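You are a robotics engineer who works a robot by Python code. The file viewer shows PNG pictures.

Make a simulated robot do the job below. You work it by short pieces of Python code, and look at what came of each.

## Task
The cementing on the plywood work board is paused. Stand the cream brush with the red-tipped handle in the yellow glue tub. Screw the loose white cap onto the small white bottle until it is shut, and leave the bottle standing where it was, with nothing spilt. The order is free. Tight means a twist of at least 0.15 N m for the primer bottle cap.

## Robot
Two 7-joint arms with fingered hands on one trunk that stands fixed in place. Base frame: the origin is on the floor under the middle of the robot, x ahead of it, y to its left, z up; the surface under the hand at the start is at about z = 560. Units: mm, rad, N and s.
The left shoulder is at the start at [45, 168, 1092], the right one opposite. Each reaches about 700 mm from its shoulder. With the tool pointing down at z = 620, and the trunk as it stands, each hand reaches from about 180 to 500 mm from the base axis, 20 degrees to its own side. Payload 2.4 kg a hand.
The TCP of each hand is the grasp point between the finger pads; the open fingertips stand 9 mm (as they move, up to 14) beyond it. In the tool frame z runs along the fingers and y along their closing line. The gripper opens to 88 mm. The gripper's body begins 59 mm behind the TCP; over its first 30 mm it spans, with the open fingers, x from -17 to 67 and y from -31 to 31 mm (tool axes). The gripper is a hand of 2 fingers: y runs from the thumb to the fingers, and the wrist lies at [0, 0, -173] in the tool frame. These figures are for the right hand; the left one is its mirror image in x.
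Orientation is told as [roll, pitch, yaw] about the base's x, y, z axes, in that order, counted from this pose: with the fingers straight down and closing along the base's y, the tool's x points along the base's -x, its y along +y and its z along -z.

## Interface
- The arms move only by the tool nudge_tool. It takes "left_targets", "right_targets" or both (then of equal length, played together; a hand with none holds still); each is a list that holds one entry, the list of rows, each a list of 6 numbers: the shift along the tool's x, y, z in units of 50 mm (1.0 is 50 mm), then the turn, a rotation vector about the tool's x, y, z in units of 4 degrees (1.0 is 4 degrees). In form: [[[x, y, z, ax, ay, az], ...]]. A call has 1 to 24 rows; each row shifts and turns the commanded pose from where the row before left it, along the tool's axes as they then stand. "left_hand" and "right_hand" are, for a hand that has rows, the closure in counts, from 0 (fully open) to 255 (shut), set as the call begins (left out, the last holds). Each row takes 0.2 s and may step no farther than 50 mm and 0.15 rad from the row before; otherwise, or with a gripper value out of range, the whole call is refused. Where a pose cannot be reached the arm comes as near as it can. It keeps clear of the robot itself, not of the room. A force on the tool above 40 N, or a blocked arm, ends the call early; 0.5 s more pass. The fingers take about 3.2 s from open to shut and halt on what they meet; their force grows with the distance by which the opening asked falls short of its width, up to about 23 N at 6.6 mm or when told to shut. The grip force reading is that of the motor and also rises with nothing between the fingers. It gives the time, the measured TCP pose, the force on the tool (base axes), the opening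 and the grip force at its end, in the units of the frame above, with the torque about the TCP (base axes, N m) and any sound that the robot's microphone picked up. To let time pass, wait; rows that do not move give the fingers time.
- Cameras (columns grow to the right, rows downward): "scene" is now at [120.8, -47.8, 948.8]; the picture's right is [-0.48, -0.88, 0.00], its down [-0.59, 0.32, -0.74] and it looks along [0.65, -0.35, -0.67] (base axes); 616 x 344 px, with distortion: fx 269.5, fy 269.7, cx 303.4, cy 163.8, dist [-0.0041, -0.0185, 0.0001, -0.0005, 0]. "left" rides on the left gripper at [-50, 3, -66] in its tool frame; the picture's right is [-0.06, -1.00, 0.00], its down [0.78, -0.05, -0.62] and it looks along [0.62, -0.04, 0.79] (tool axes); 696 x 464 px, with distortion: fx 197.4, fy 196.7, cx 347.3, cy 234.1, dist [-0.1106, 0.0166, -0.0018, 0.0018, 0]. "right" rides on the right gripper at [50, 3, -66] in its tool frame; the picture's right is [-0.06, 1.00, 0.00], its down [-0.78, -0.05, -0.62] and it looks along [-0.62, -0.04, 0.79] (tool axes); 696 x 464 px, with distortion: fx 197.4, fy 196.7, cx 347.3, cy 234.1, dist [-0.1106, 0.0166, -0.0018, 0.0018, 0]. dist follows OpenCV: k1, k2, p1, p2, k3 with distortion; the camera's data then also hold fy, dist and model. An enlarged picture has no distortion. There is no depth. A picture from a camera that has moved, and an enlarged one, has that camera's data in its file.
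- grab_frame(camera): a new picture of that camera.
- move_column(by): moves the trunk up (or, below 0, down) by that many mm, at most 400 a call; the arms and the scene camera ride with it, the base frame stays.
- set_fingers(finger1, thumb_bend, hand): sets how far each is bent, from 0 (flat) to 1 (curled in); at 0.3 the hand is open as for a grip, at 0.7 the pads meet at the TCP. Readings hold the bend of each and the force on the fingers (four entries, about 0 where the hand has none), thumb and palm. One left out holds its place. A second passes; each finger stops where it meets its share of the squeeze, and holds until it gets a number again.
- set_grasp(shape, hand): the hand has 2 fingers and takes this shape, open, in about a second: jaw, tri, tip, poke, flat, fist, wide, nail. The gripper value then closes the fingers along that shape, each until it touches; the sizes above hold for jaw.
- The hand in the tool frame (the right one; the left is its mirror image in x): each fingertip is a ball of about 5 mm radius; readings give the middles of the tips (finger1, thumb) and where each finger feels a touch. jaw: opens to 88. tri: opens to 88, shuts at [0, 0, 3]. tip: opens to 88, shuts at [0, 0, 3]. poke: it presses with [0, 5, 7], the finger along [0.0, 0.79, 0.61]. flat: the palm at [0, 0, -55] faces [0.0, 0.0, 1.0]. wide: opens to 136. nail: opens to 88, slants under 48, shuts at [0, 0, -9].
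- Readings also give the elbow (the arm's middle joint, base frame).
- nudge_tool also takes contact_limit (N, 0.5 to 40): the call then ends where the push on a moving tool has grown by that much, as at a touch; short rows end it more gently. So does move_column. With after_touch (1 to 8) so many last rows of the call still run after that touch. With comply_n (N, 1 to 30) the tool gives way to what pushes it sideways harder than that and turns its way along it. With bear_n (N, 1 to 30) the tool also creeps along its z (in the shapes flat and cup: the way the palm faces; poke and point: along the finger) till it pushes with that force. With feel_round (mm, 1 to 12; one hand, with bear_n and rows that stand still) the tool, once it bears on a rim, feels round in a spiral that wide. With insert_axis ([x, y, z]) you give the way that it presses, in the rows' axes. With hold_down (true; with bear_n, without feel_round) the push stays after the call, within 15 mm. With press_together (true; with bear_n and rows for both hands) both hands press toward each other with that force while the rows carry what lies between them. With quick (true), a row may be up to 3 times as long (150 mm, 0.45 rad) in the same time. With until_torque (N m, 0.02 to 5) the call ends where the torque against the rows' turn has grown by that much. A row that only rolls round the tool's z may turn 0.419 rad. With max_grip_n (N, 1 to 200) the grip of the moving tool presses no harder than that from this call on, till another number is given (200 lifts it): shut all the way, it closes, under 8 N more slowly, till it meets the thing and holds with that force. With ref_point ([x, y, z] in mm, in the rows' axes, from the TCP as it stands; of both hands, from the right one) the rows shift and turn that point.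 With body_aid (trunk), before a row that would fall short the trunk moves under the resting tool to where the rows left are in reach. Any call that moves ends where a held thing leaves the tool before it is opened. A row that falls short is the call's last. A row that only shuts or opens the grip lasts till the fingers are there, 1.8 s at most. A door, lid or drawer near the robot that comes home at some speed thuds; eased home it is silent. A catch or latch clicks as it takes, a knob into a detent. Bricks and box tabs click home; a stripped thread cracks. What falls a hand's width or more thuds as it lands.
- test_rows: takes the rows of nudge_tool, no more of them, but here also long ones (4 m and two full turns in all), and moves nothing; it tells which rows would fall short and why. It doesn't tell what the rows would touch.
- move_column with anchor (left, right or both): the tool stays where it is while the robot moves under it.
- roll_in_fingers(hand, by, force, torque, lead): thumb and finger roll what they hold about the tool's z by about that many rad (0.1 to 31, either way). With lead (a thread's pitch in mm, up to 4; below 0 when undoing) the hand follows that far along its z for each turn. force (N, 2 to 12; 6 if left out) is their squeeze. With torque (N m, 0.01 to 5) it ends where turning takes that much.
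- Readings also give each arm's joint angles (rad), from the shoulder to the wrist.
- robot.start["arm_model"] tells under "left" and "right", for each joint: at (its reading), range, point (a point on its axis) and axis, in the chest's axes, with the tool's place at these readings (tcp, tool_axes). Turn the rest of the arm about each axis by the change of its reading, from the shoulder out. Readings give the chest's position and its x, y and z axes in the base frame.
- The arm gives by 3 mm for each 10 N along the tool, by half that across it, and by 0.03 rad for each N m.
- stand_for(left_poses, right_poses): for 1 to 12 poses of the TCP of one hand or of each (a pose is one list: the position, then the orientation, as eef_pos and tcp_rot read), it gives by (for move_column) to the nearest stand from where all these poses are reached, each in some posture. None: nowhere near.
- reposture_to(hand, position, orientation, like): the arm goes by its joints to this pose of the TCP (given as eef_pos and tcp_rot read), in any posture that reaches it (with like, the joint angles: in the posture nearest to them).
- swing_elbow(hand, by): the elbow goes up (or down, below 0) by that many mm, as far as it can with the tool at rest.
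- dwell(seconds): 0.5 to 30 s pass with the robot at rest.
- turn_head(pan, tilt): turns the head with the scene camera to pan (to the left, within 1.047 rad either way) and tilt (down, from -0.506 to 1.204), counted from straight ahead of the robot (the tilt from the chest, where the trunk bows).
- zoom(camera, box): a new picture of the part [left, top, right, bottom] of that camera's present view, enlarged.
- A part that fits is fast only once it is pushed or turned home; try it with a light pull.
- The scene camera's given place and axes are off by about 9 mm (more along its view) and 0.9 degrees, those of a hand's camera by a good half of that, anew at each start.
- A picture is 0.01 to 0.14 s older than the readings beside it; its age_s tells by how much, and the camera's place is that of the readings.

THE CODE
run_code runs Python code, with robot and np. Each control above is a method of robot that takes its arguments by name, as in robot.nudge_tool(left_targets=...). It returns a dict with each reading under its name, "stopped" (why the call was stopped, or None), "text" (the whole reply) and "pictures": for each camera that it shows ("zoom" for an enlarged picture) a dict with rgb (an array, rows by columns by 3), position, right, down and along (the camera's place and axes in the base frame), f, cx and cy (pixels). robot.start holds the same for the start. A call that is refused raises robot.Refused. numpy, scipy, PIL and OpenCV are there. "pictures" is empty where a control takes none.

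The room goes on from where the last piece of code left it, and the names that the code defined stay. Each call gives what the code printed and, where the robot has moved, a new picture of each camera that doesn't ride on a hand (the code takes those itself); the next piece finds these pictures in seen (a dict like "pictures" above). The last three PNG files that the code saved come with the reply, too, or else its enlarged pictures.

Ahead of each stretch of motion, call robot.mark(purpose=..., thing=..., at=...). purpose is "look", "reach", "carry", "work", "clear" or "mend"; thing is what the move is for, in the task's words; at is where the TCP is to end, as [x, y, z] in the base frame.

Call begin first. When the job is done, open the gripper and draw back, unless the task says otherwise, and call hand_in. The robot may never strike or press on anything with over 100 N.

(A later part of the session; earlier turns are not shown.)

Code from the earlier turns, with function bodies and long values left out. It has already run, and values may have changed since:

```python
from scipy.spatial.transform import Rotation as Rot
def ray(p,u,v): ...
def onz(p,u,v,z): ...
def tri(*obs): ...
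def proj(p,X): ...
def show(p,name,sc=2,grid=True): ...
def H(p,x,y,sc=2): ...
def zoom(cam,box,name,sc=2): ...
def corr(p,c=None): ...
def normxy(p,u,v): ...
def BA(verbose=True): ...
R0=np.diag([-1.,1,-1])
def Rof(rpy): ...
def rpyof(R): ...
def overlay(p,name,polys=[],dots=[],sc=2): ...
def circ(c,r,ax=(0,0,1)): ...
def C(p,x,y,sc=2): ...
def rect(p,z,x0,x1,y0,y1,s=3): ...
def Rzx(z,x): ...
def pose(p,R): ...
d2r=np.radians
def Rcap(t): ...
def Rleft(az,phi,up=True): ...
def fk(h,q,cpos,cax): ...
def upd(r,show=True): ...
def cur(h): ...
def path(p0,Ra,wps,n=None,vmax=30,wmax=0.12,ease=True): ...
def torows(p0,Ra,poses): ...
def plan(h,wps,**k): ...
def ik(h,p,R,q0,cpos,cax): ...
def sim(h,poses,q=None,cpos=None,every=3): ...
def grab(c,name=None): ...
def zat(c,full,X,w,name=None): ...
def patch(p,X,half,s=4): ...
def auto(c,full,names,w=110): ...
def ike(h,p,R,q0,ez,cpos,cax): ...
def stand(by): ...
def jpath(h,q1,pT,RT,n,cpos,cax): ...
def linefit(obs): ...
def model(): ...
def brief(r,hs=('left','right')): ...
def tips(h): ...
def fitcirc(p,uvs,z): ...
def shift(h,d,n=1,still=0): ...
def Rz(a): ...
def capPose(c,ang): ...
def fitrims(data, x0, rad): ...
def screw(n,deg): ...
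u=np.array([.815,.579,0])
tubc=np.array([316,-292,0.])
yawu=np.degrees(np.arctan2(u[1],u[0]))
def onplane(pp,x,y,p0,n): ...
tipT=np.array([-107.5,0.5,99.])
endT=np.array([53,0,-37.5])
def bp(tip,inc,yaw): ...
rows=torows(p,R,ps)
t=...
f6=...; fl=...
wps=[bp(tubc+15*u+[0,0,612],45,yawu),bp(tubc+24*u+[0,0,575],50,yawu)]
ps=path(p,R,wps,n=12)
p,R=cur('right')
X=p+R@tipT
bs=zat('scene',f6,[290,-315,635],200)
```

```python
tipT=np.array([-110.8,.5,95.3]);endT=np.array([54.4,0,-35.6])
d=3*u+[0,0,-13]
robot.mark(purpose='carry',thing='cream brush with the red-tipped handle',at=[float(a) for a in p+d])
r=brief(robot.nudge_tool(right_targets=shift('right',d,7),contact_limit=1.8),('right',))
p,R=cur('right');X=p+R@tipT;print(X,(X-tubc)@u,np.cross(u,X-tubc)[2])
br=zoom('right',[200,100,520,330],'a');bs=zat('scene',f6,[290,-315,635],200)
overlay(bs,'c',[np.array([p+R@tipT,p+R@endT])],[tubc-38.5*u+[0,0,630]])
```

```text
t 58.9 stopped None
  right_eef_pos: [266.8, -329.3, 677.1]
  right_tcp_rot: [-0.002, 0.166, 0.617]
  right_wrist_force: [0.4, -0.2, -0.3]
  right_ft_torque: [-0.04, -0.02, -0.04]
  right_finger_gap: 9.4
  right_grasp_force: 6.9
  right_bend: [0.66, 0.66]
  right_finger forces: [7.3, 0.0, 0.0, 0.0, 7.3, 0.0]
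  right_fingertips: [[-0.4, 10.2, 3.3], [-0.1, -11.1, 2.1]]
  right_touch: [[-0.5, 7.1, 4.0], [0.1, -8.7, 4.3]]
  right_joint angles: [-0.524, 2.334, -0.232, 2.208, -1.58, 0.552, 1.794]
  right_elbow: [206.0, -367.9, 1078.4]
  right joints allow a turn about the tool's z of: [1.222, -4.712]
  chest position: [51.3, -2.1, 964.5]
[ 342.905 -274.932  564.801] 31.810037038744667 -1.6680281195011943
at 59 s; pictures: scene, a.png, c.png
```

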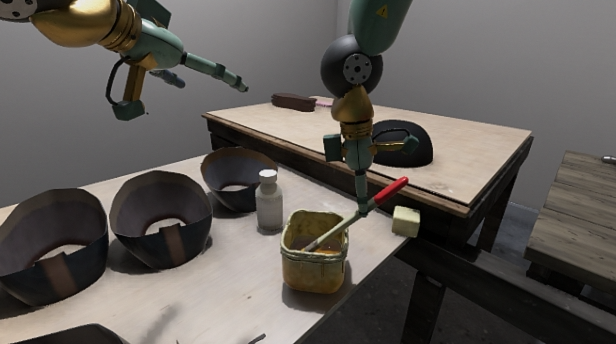

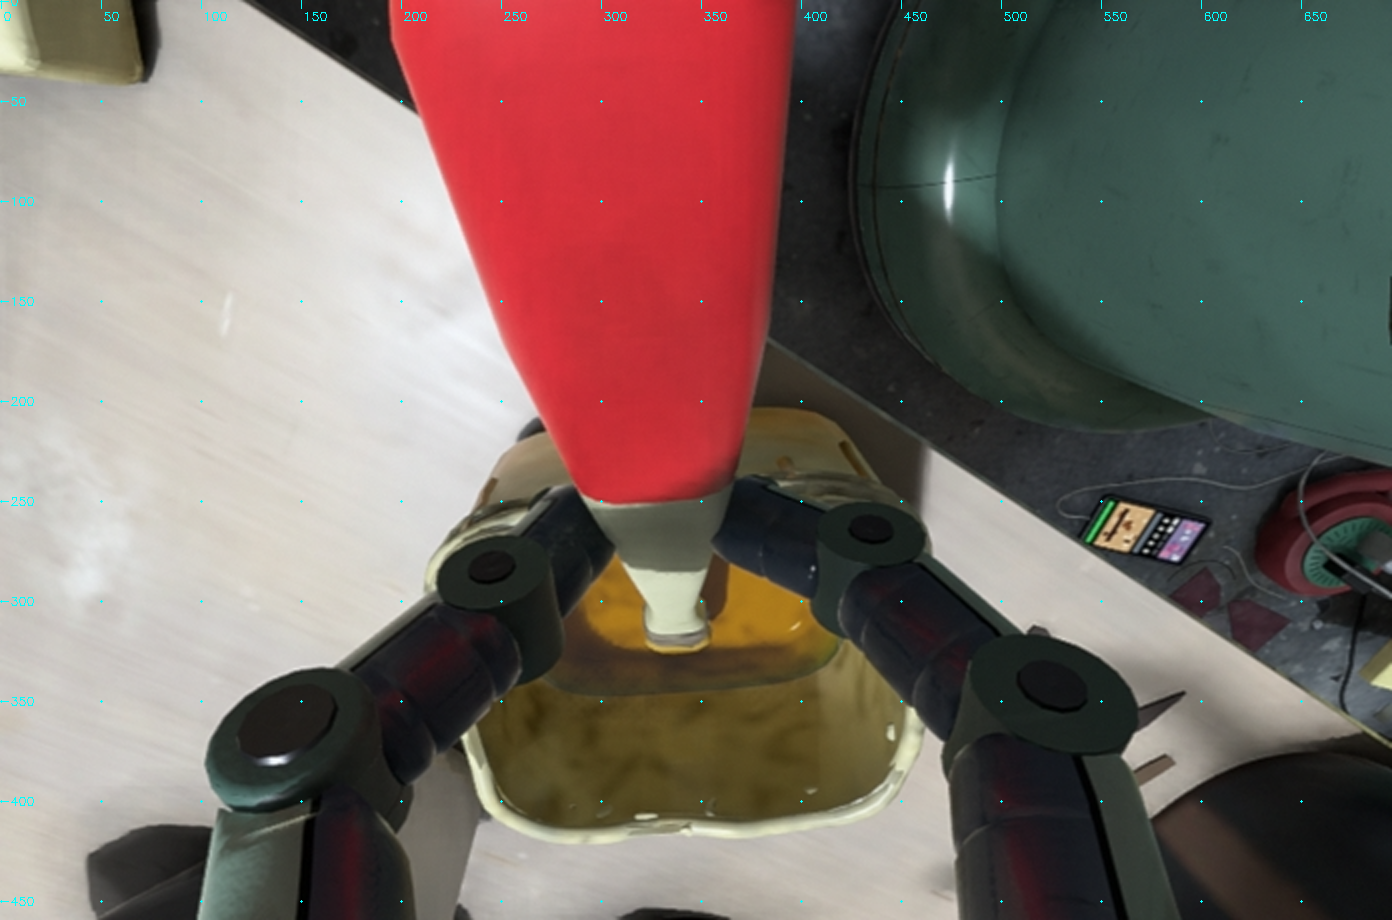

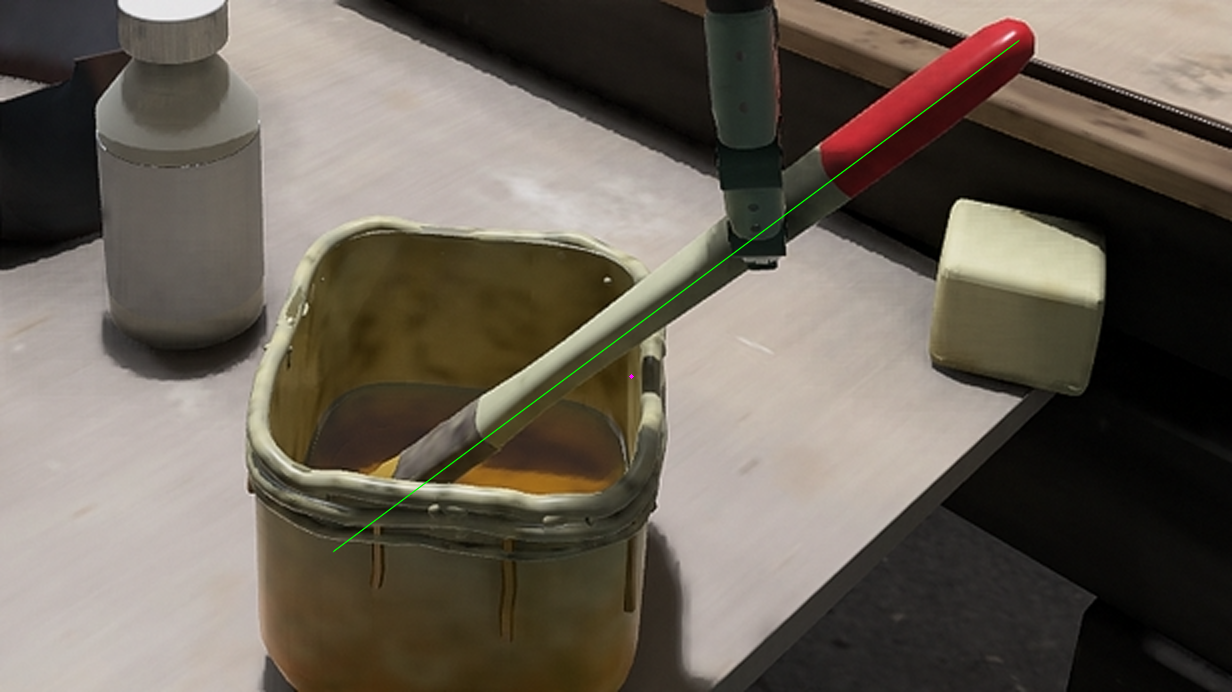

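```python
n=R[:,1]
for nm,uv in (('rim in',(644,372)),('rim out',(661,372)),('ferr',(487,424)),('red',(836,170)),('end',(1025,28)),('far rim',(272,380))):
    X=onplane(bs,*uv,p,n);print(nm,round((X-tubc)@u,1),X[2].round(1))
print((p-tubc)@u,p[2])
b2=zat('scene',f6,tubc-35*u+[0,0,632],70,'a')
```

```text
rim in -41.3 630.1
rim out -45.1 630.7
ferr -5.8 609.8
red -77.6 687.5
end -110.3 723.9
far rim 46.6 614.7
-61.69469999999999 677.1
at 59 s; pictures: a.png
```

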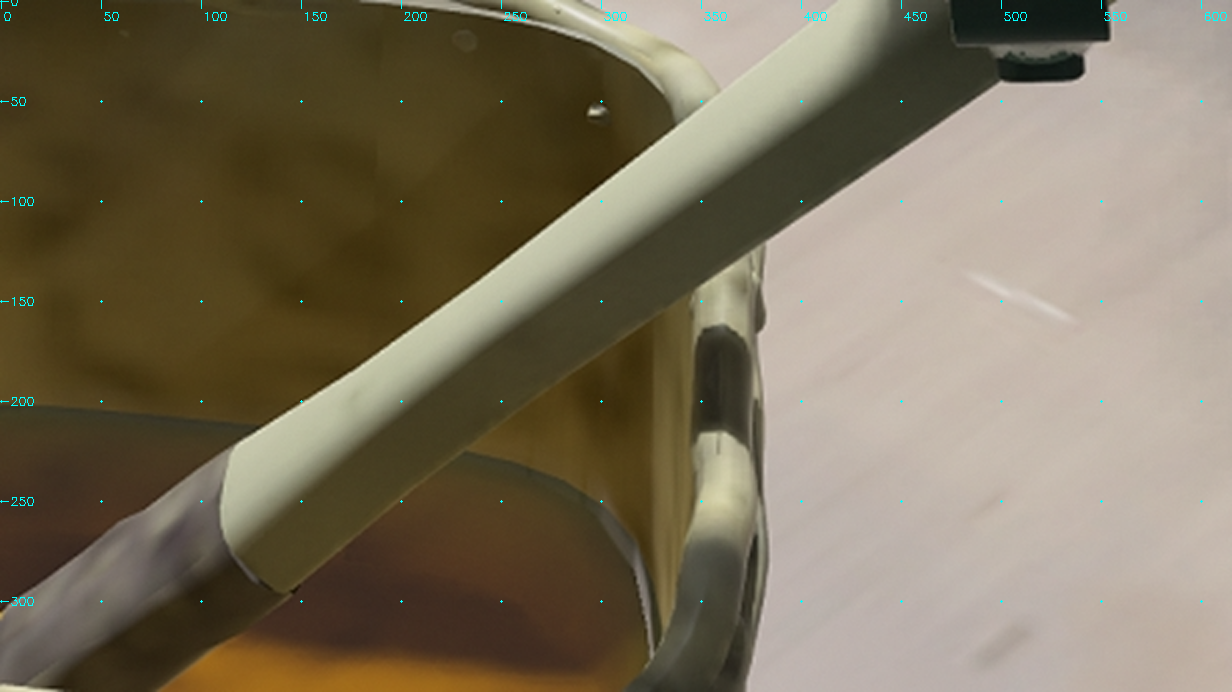

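```python
tp=onplane(bs,487,424,p,n);bdir=tp-onplane(bs,1025,28,p,n);bdir/=np.linalg.norm(bdir);tp=tp+bdir*56.5
dR=Rot.from_rotvec(-n*d2r(4.9)).as_matrix()
tg=tp+2.5*u+dR@(p-tp);print(tg-p)
robot.mark(purpose='carry',thing='cream brush with the red-tipped handle',at=[float(a) for a in tg])
r=brief(robot.nudge_tool(right_targets=plan('right',[(tg,dR@R)],n=6),contact_limit=1.8),('right',))
p,R=cur('right')
br=zoom('right',[200,100,520,330],'a');bs=zat('scene',f6,[290,-315,635],200,'c');b2=zat('scene',f6,tubc-35*u+[0,0,632],70,'b')
```

```text
[-5.261 -3.754 -8.438]
t 60.4 stopped None
  right_eef_pos: [260.2, -333.2, 667.4]
  right_tcp_rot: [-0.003, 0.086, 0.618]
  right_wrist_force: [0.1, 0.1, -0.9]
  right_ft_torque: [-0.02, 0.02, 0.02]
  right_finger_gap: 9.4
  right_grasp_force: 7.5
  right_bend: [0.66, 0.66]
  right_finger forces: [7.3, 0.1, 0.0, 0.1, 7.3, 0.0]
  right_fingertips: [[-0.4, 10.2, 3.3], [-0.1, -11.1, 2.1]]
  right_touch: [[-0.5, 7.0, 3.9], [-0.1, -7.5, 3.9]]
  right_joint angles: [-0.454, 2.213, -0.297, 2.225, -1.728, 0.541, 1.827]
  right_elbow: [179.9, -388.9, 1068.0]
  right joints allow a turn about the tool's z of: [1.222, -5.061]
  chest position: [51.6, -3.5, 964.2]
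at 60 s; pictures: scene, a.png, c.png, b.png
```

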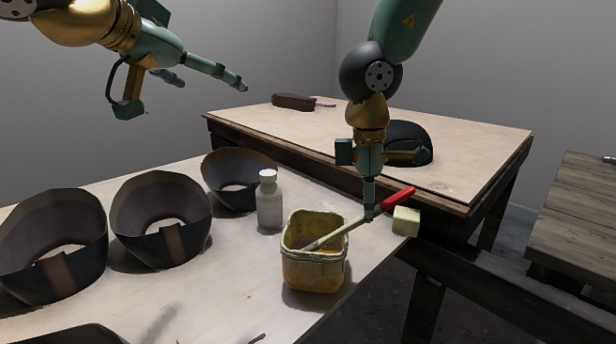

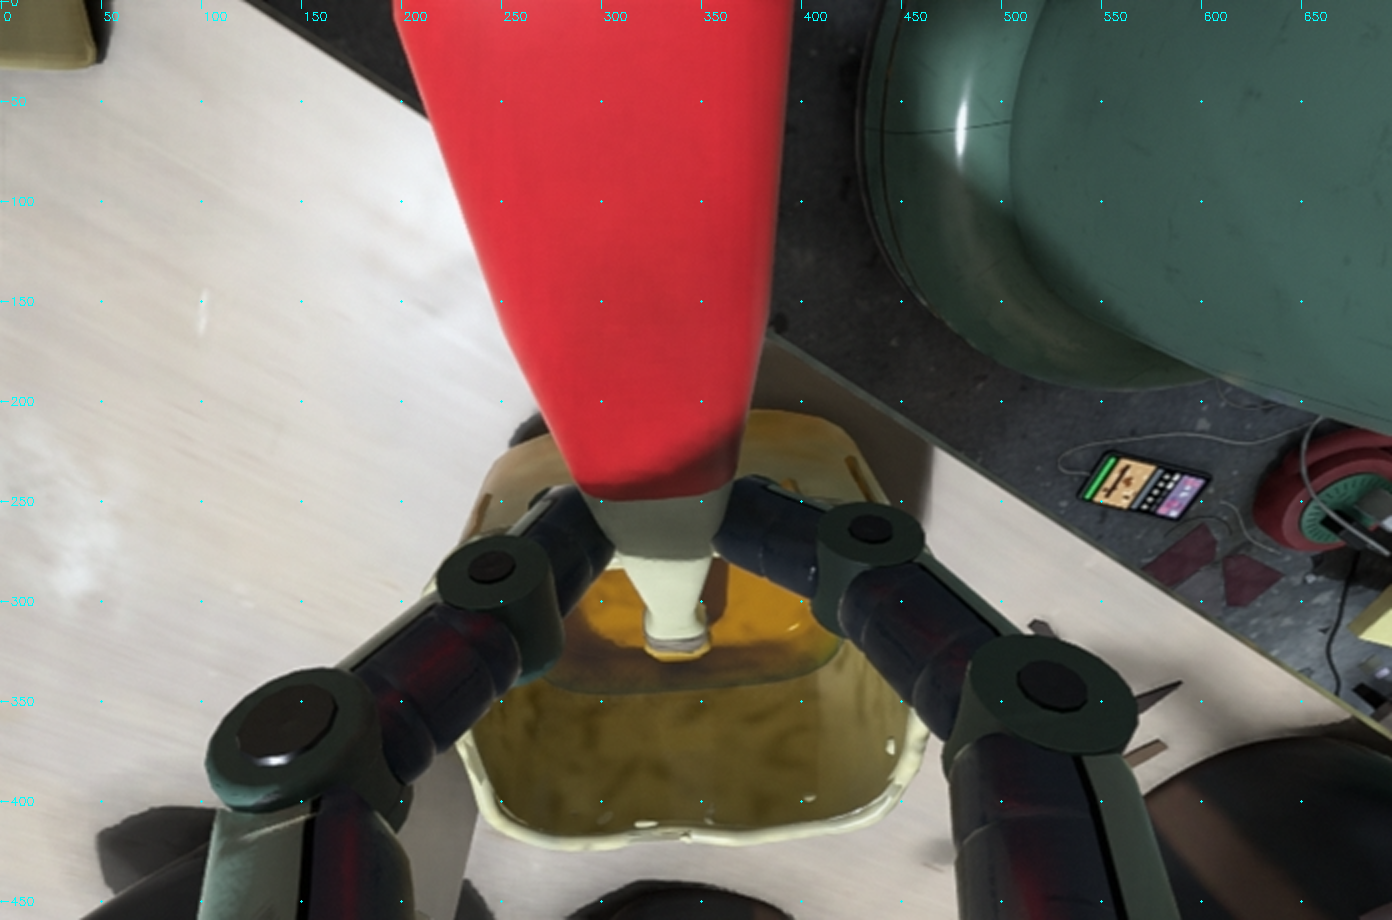

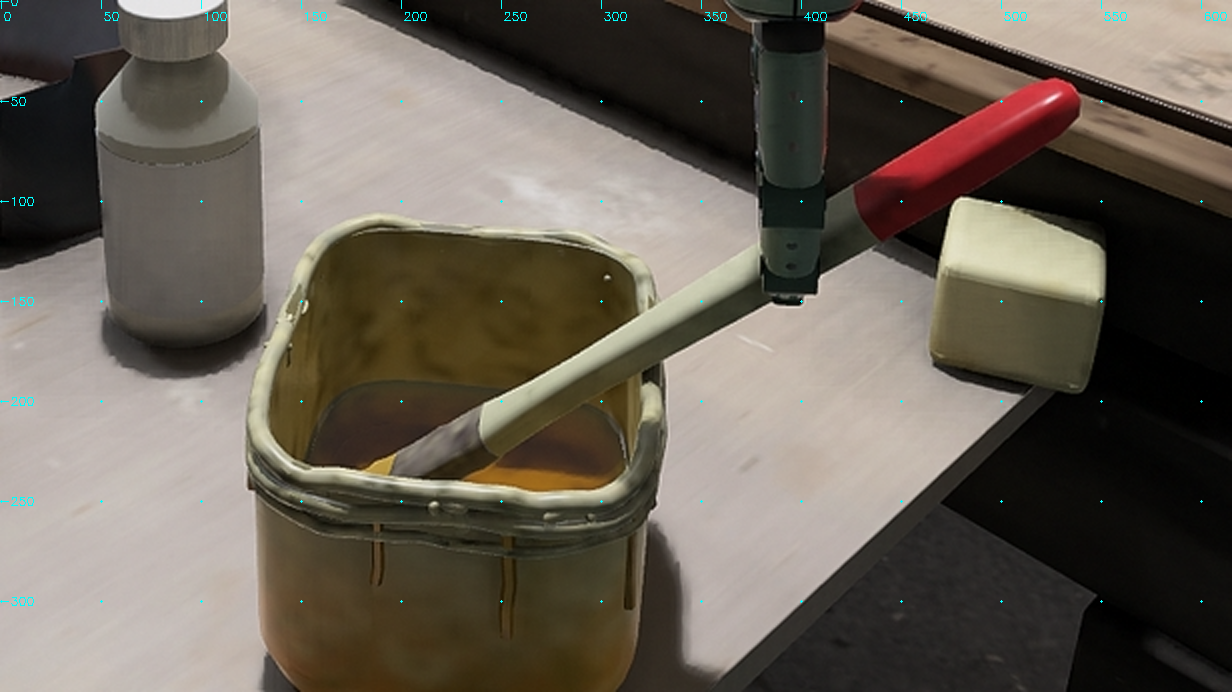

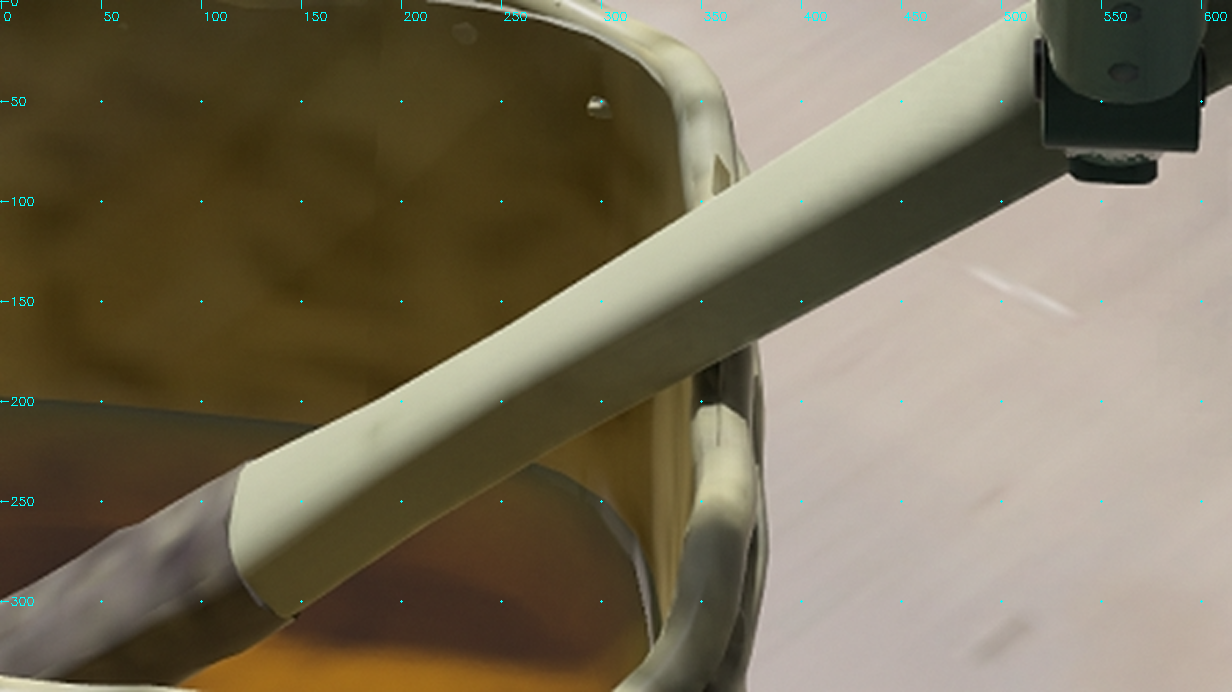

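```python
n=R[:,1]
A_=onplane(bs,490,430,p,n);B_=onplane(bs,1072,88,p,n);bdir=(A_-B_)/np.linalg.norm(A_-B_);tp=A_+bdir*56.5
print('tip',(tp-tubc)@u,tp[2],'incl',np.degrees(np.arcsin(-bdir[2])),R.T@(tp-p),R.T@(B_-p))
import math
def rod(th0,Lc,mu,T=0.9):
    h=.068;a=.076;k2=.06**2;th=math.radians(th0);x=h*math.tan(th)-Lc*math.sin(th);z=Lc*math.cos(th);vx=vz=w=0;dt=4e-5;K=2e5;D=250;mx=th
    for i in range(int(T/dt)):
        ex,ez=-math.sin(th),math.cos(th);fx=0;fz=-9.81;tq=0;cs=[]
        rx,rz=-Lc*ex,-Lc*ez
        if z+rz<0: cs.append((rx,rz,0,1,-(z+rz)))
        if x+rx>a and z+rz<h: cs.append((rx,rz,-1,0,x+rx-a))
        dd=x*ez-(z-h)*ex
        if dd<0: cs.append((-x,h-z,ez,-ex,-dd))
        for rx,rz,nx,nz,pen in cs:
            ux,uz=vx-w*rz,vz+w*rx;Nn=max(0,K*pen-D*(ux*nx+uz*nz));vt=-ux*nz+uz*nx;F=-mu*Nn*math.tanh(vt/.002)
            gx,gz=Nn*nx-F*nz,Nn*nz+F*nx;fx+=gx;fz+=gz;tq+=rx*gz-rz*gx
        vx+=fx*dt;vz+=fz*dt;w+=tq/k2*dt;x+=vx*dt;z+=vz*dt;th+=w*dt;mx=max(mx,th)
        if th>1.6: break
    return round(math.degrees(mx)),round(math.degrees(th))
for th0 in (15,22,30):
    for Lc in (.085,.1,.112):
        print(th0,Lc,[rod(th0,Lc,mu) for mu in (.15,.3,.45,.6,.8,1.0)])
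```

```text
tip 35.261858704133616 570.0735877289732 incl 42.05203206404719 [-112.595   -0.      87.981] [ 55.308  -0.    -39.117]
15 0.085 [(48, 48), (48, 48), (16, 16), (16, 16), (16, 16), (15, 15)]
15 0.1 [(50, 48), (50, 48), (50, 48), (16, 16), (16, 16), (16, 16)]
15 0.112 [(51, 48), (51, 48), (51, 48), (17, 17), (16, 16), (16, 16)]
22 0.085 [(48, 48), (48, 48), (48, 48), (24, 24), (23, 23), (23, 23)]
22 0.1 [(49, 48), (49, 48), (50, 48), (50, 48), (23, 23), (23, 23)]
22 0.112 [(51, 48), (51, 48), (51, 48), (51, 48), (52, 48), (24, 24)]
30 0.085 [(48, 48), (48, 48), (48, 48), (48, 48), (31, 31), (31, 31)]
30 0.1 [(49, 48), (49, 48), (49, 48), (49, 48), (50, 48), (52, 51)]
30 0.112 [(49, 48), (50, 48), (50, 48), (50, 48), (51, 48), (53, 52)]
at 60 s; pictures: none, as the robot has not moved
```

```python
tipT=np.array([-114,.5,88.5]);endT=np.array([55.3,0,-37.])
p,R=cur('right');t0=p+R@tipT;b=R@(tipT-endT);inc0=np.degrees(np.arcsin(-b[2]/np.linalg.norm(b)));print((t0-tubc)@u,t0[2],inc0)
t1=tubc-18*u+[0,0,571];nn=14;w=np.ones(nn);w[0]=w[-1]=.35;w[1]=w[-2]=.75
ps=[bp(t0+(t1-t0)*s+[0,0,2.5*np.sin(np.pi*s)],inc0+(76-inc0)*s,yawu) for s in np.cumsum(w)/w.sum()]
sim('right',ps)
t=robot.test_rows(right_targets=torows(p,R,ps+[bp(t1-[0,0,9],76,yawu)]))['text'];print(t)
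if t.startswith('every row'):
    robot.mark(purpose='carry',thing='cream brush with the red-tipped handle',at=[float(a) for a in ps[-1][0]-[0,0,7]])
    r=brief(robot.nudge_tool(right_targets=torows(p,R,ps),contact_limit=2.5),('right',))
    p,R=cur('right');X=p+R@tipT;print(X,(X-tubc)@u,np.cross(u,X-tubc)[2])
    br=zoom('right',[200,100,520,330],'a');bs=zat('scene',f6,[290,-315,665],240,'c');b2=zat('scene',f6,tubc-35*u+[0,0,632],70,'b')
```

```text
36.616794453993585 569.4340542598978 41.47671639201703
0 [ 260. -333.  669.] [-0.48  2.22 -0.26  2.21 -1.69  0.56  1.81] 0.0 elbow [ 188. -389. 1068.]
3 [ 262. -332.  685.] [-0.52  2.31 -0.18  2.19 -1.52  0.69  1.75] 0.0 elbow [ 205. -373. 1078.]
6 [ 265. -329.  698.] [-0.58  2.39 -0.08  2.15 -1.37  0.83  1.7 ] 0.0 elbow [ 225. -356. 1082.]
9 [ 270. -326.  707.] [-0.66  2.48  0.01  2.08 -1.24  0.96  1.67] 0.0 elbow [ 247. -336. 1080.]
12 [ 275. -322.  711.] [-0.75  2.56  0.08  2.   -1.15  1.08  1.65] 0.0 elbow [ 267. -318. 1072.]
13 [ 276. -321.  712.] [-0.76  2.57  0.08  1.98 -1.13  1.1   1.64] 0.0 elbow [ 270. -315. 1071.]
right hand would fall short: row 15 (row 15: the arm would meet the other arm; short by 9.0 mm and 0.0 rad; the last pose is in reach with the trunk moved by -50.0 mm; with body_aid the robot looks for a place from which the rows are in reach)
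right fingertips at the last pose, as now bent (base frame): [[269.0, -314.0, 701.0], [281.0, -331.0, 701.0]]
at 60 s; pictures: scene
```

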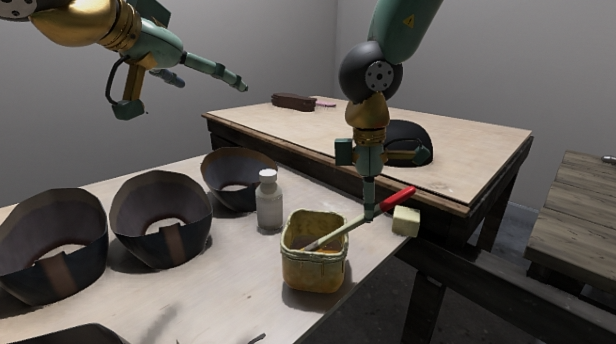

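```python
pl,Rl_=cur('left');Lp=path(pl,Rl_,[([395,-110,850],Rl_)],n=10);Lp+=[Lp[-1]]*4
t=robot.test_rows(left_targets=torows(pl,Rl_,Lp+Lp[-1:]),right_targets=torows(p,R,ps+[bp(t1-[0,0,9],76,yawu)]))['text'];print(t)
if t.startswith('every row'):
    robot.mark(purpose='carry',thing='cream brush with the red-tipped handle',at=[float(a) for a in ps[-1][0]-[0,0,7]])
    r=brief(robot.nudge_tool(left_targets=torows(pl,Rl_,Lp),right_targets=torows(p,R,ps)),('right',))
    p,R=cur('right');X=p+R@tipT;print(X,(X-tubc)@u,np.cross(u,X-tubc)[2])
    br=zoom('right',[200,100,520,330],'a');bs=zat('scene',f6,[290,-315,665],300,'c');b2=zat('scene',f6,tubc-35*u+[0,0,632],70,'b')
```

```text
every row is in reach
left fingertips at the last pose, as now bent (base frame): [[356.0, -128.0, 848.0], [436.0, -94.0, 848.0]]
right fingertips at the last pose, as now bent (base frame): [[269.0, -314.0, 701.0], [281.0, -331.0, 701.0]]
t 63.6 stopped None
  right_eef_pos: [275.6, -320.6, 713.0]
  right_tcp_rot: [0.005, 0.684, 0.618]
  right_wrist_force: [-1.1, -0.3, -1.0]
  right_ft_torque: [-0.02, -0.01, -0.02]
  right_finger_gap: 9.4
  right_grasp_force: 7.1
  right_bend: [0.66, 0.66]
  right_finger forces: [7.4, 0.0, 0.1, 0.0, 7.3, 0.0]
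  right_fingertips: [[-0.4, 10.2, 3.3], [-0.1, -11.1, 2.1]]
  right_touch: [[-0.2, 7.1, 3.8], [-1.4, -7.6, 4.4]]
  right_joint angles: [-0.794, 2.334, 0.267, 2.0, -1.307, 1.321, 1.733]
  right_elbow: [242.8, -356.7, 1047.2]
  right joints allow a turn about the tool's z of: [1.222, -4.712]
  chest position: [50.3, -0.3, 965.4]
[ 301.49  -301.039  572.374] -17.0592204382512 1.0348485470780675
at 64 s; pictures: scene, a.png, c.png, b.png
```

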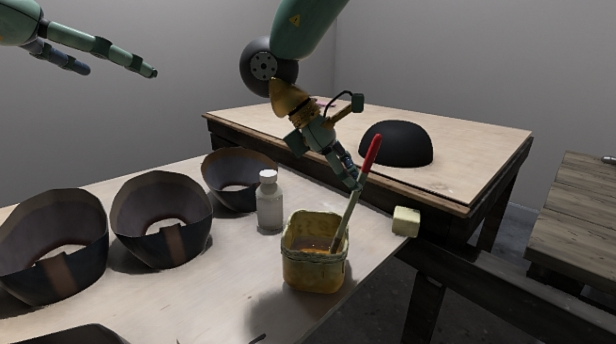

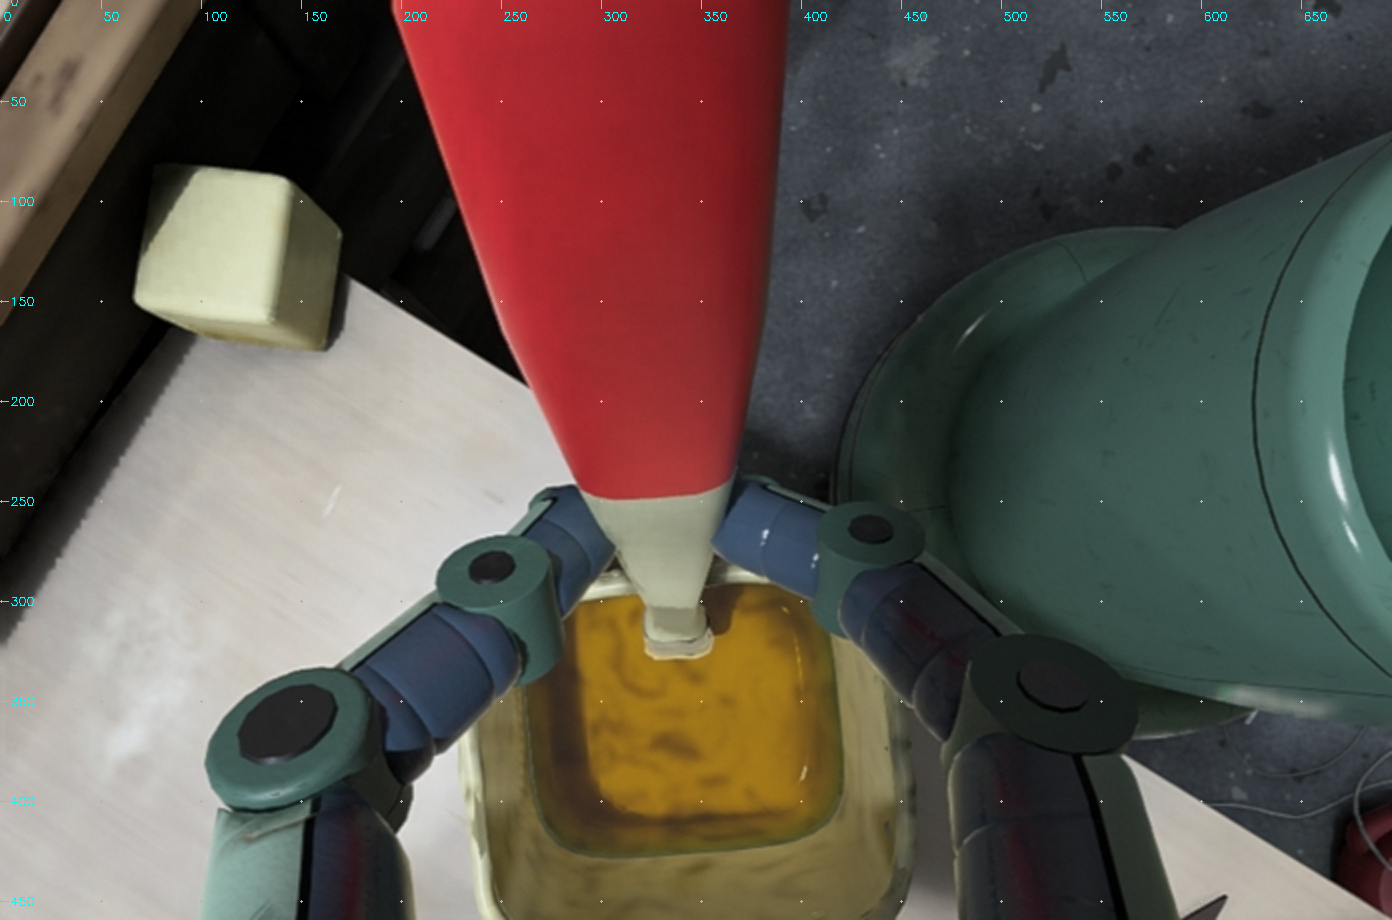

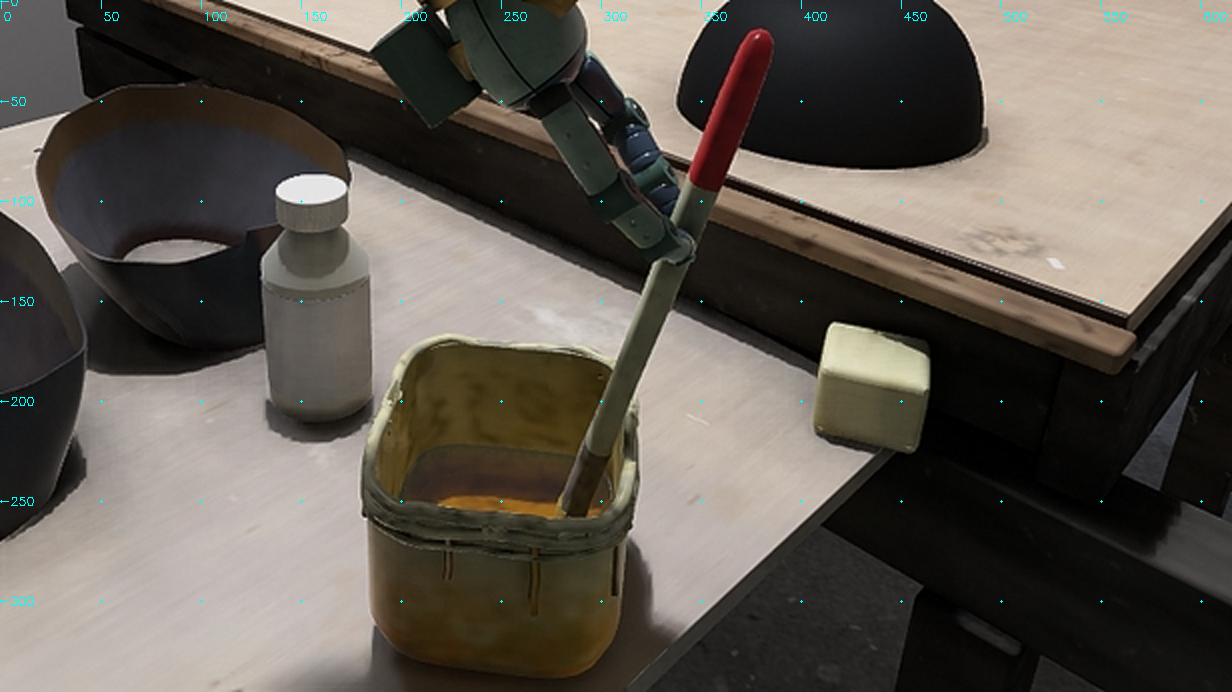

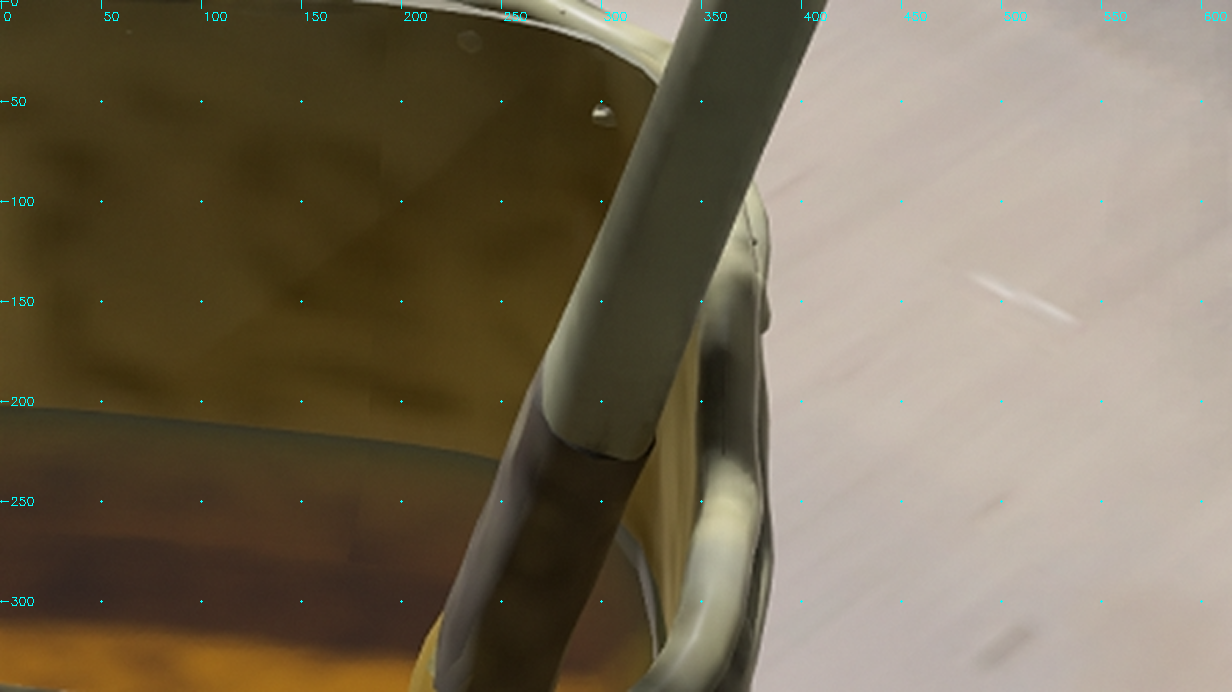

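```python
d=-1.2*u+[0,0,-10]
robot.mark(purpose='carry',thing='cream brush with the red-tipped handle',at=[float(a) for a in p+d])
r=brief(robot.nudge_tool(right_targets=shift('right',d,9),contact_limit=1.8),('right',))
p,R=cur('right');X=p+R@tipT;print(X,(X-tubc)@u,np.cross(u,X-tubc)[2])
br=zoom('right',[200,100,520,330],'a');bs=zat('scene',f6,[290,-315,665],300,'c');b2=zat('scene',f6,tubc-35*u+[0,0,632],70,'b')
```

```text
t 66.2 stopped stopped in row 9 (right hand): the force on the tool changed by as much as was asked; the commanded pose now lies on the row's line, as far along as the tool got
  right_eef_pos: [275.2, -322.0, 703.4]
  right_tcp_rot: [0.005, 0.684, 0.618]
  right_wrist_force: [-1.2, -0.4, 0.9]
  right_ft_torque: [-0.05, 0.0, 0.0]
  right_finger_gap: 9.4
  right_grasp_force: 7.1
  right_bend: [0.66, 0.65]
  right_finger forces: [7.6, 0.0, 0.0, 0.0, 7.5, 0.1]
  right_fingertips: [[-0.4, 10.2, 3.3], [-0.1, -11.1, 2.1]]
  right_touch: [[0.1, 7.3, 4.6], [0.4, -7.7, 4.2]]
  right_joint angles: [-0.831, 2.34, 0.271, 1.984, -1.319, 1.299, 1.738]
  right_elbow: [245.7, -357.9, 1039.6]
  right joints allow a turn about the tool's z of: [1.222, -4.712]
  chest position: [50.1, -0.2, 965.4]
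  stopped in row 9 (right hand): the force on the tool changed by as much as was asked; the commanded pose now lies on the row's line, as far along as the tool got
[ 301.09  -302.439  562.774] -18.195820438251214 0.12544854707810593
at 66 s; pictures: scene, a.png, c.png, b.png
```

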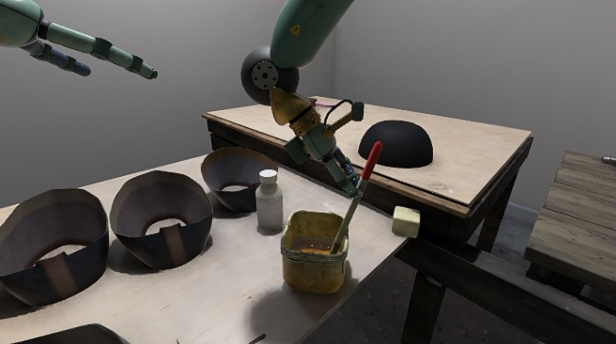

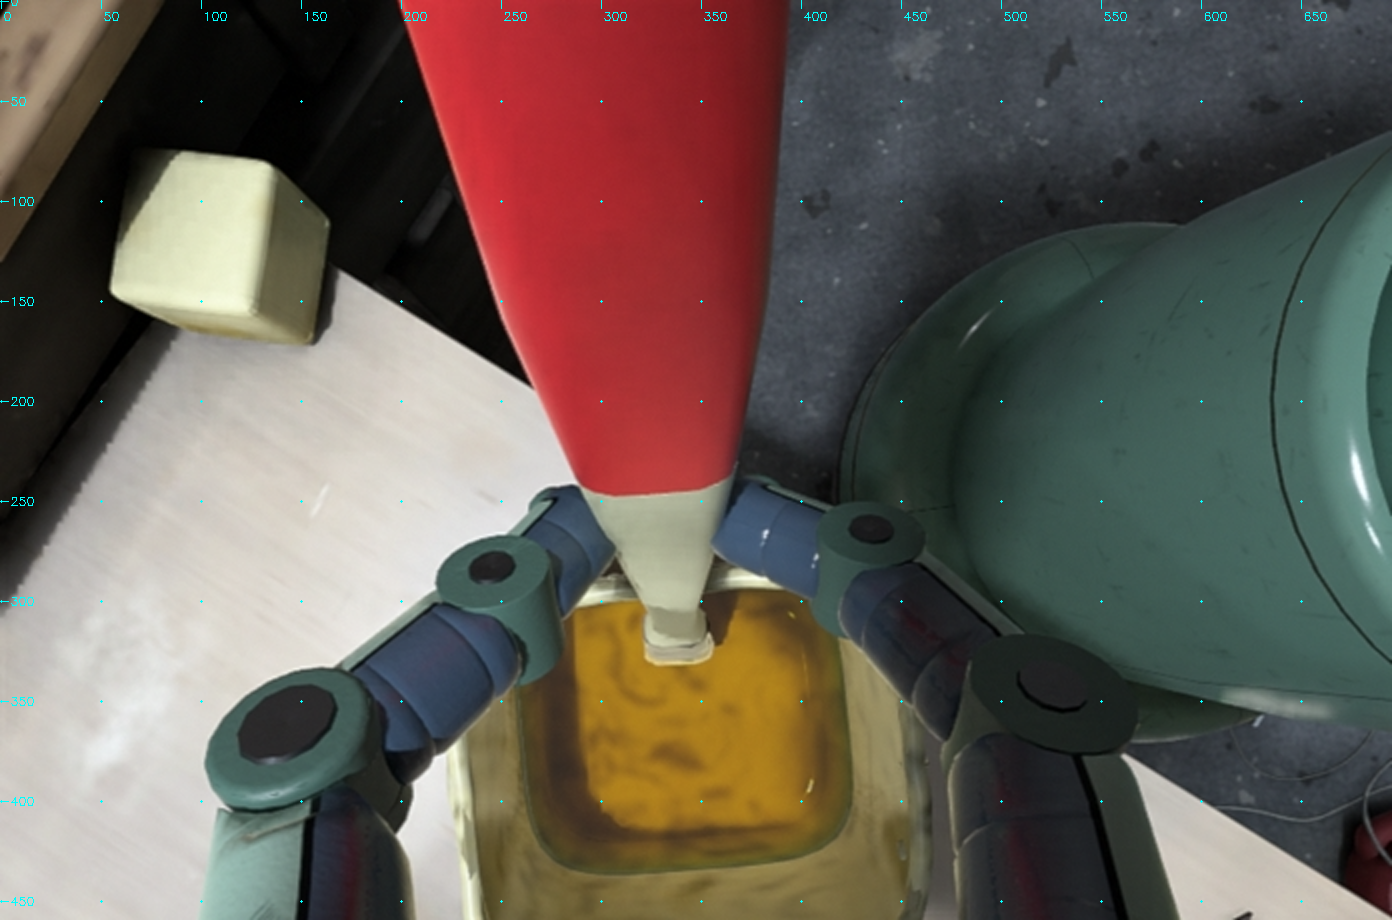

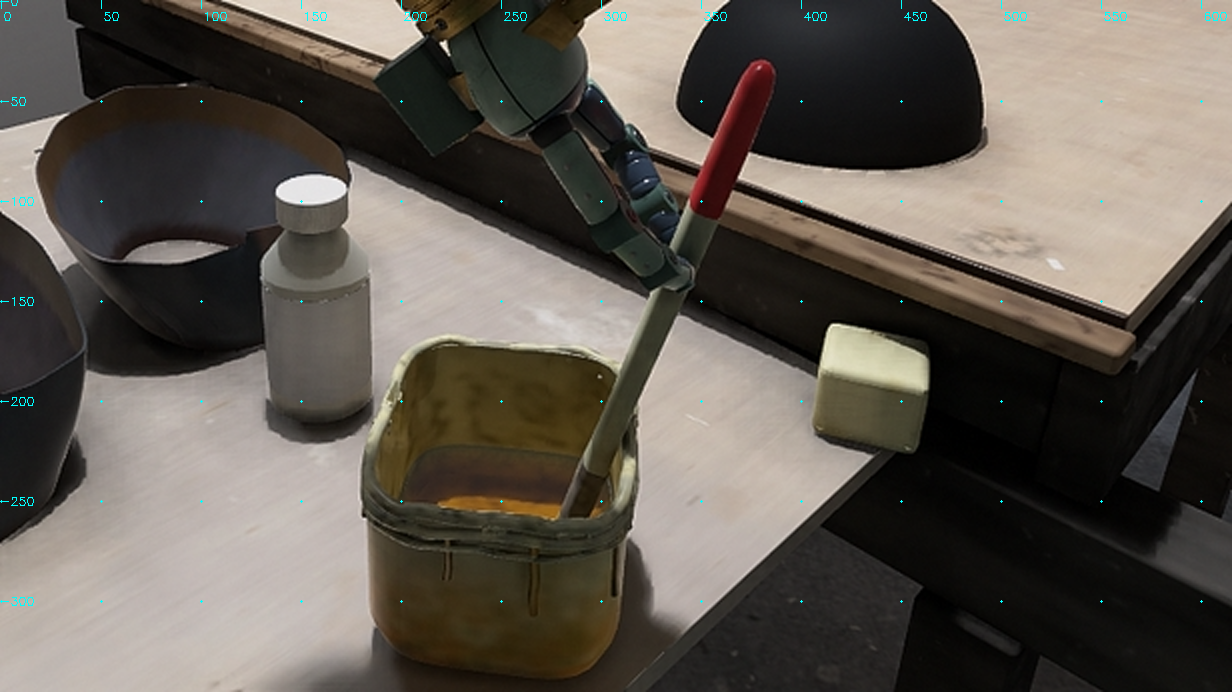

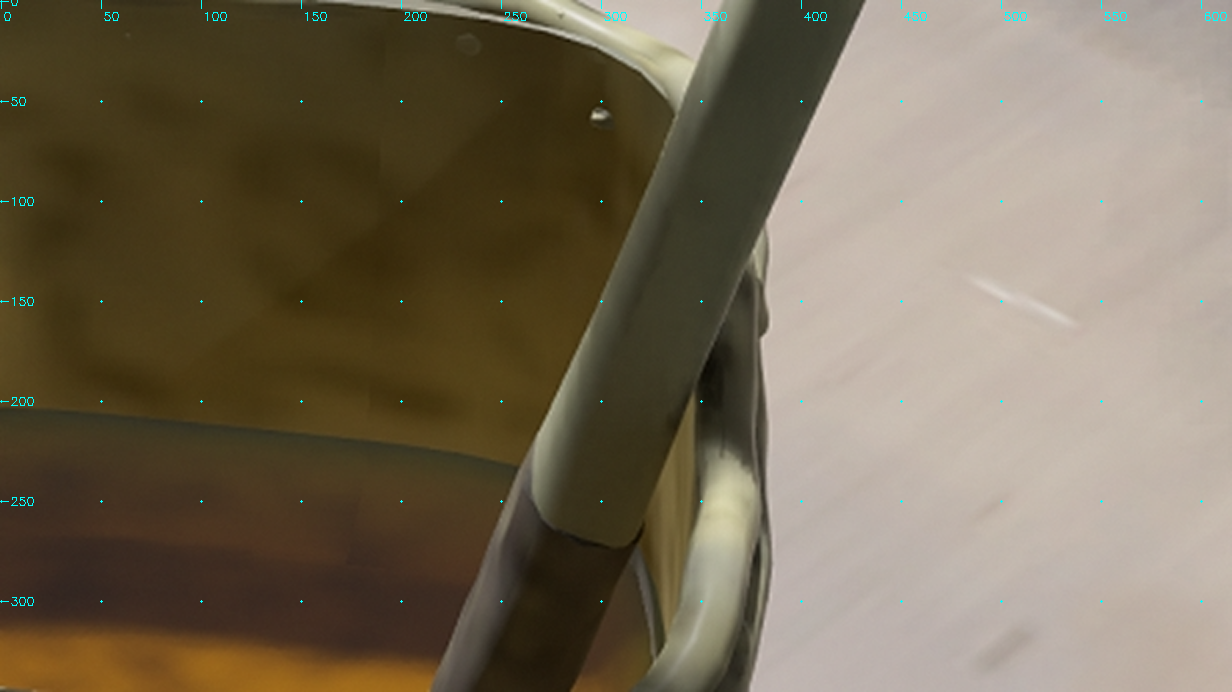

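```python
robot.mark(purpose='clear',thing='cream brush with the red-tipped handle',at=[float(a) for a in p])
r=brief(robot.nudge_tool(right_targets=[[[0.]*6]*2],right_hand=150),('right',))
br=zoom('right',[200,100,520,330],'a');bs=zat('scene',f6,[290,-315,665],300,'c');b2=zat('scene',f6,tubc-35*u+[0,0,632],70,'b')
```

```text
t 67.6 stopped None
  right_eef_pos: [275.2, -322.0, 703.0]
  right_tcp_rot: [0.005, 0.684, 0.618]
  right_wrist_force: [-0.2, 0.1, 0.8]
  right_mean force: [-0.26, -0.03, 0.57]
  right_ft_torque: [-0.01, 0.01, 0.01]
  right_finger_gap: 36.5
  right_grasp_force: 0.1
  right_bend: [0.54, 0.53]
  right_finger forces: [0.0, 0.0, 0.1, 0.1, 0.0, 0.1]
  right_fingertips: [[-0.1, 23.6, 2.3], [-0.3, -24.1, 3.5]]
  right_joint angles: [-0.831, 2.34, 0.271, 1.984, -1.319, 1.297, 1.738]
  right_elbow: [245.7, -357.9, 1039.6]
  right joints allow a turn about the tool's z of: [1.222, -4.712]
  chest position: [50.3, -0.3, 965.4]
at 68 s; pictures: scene, a.png, c.png, b.png
```

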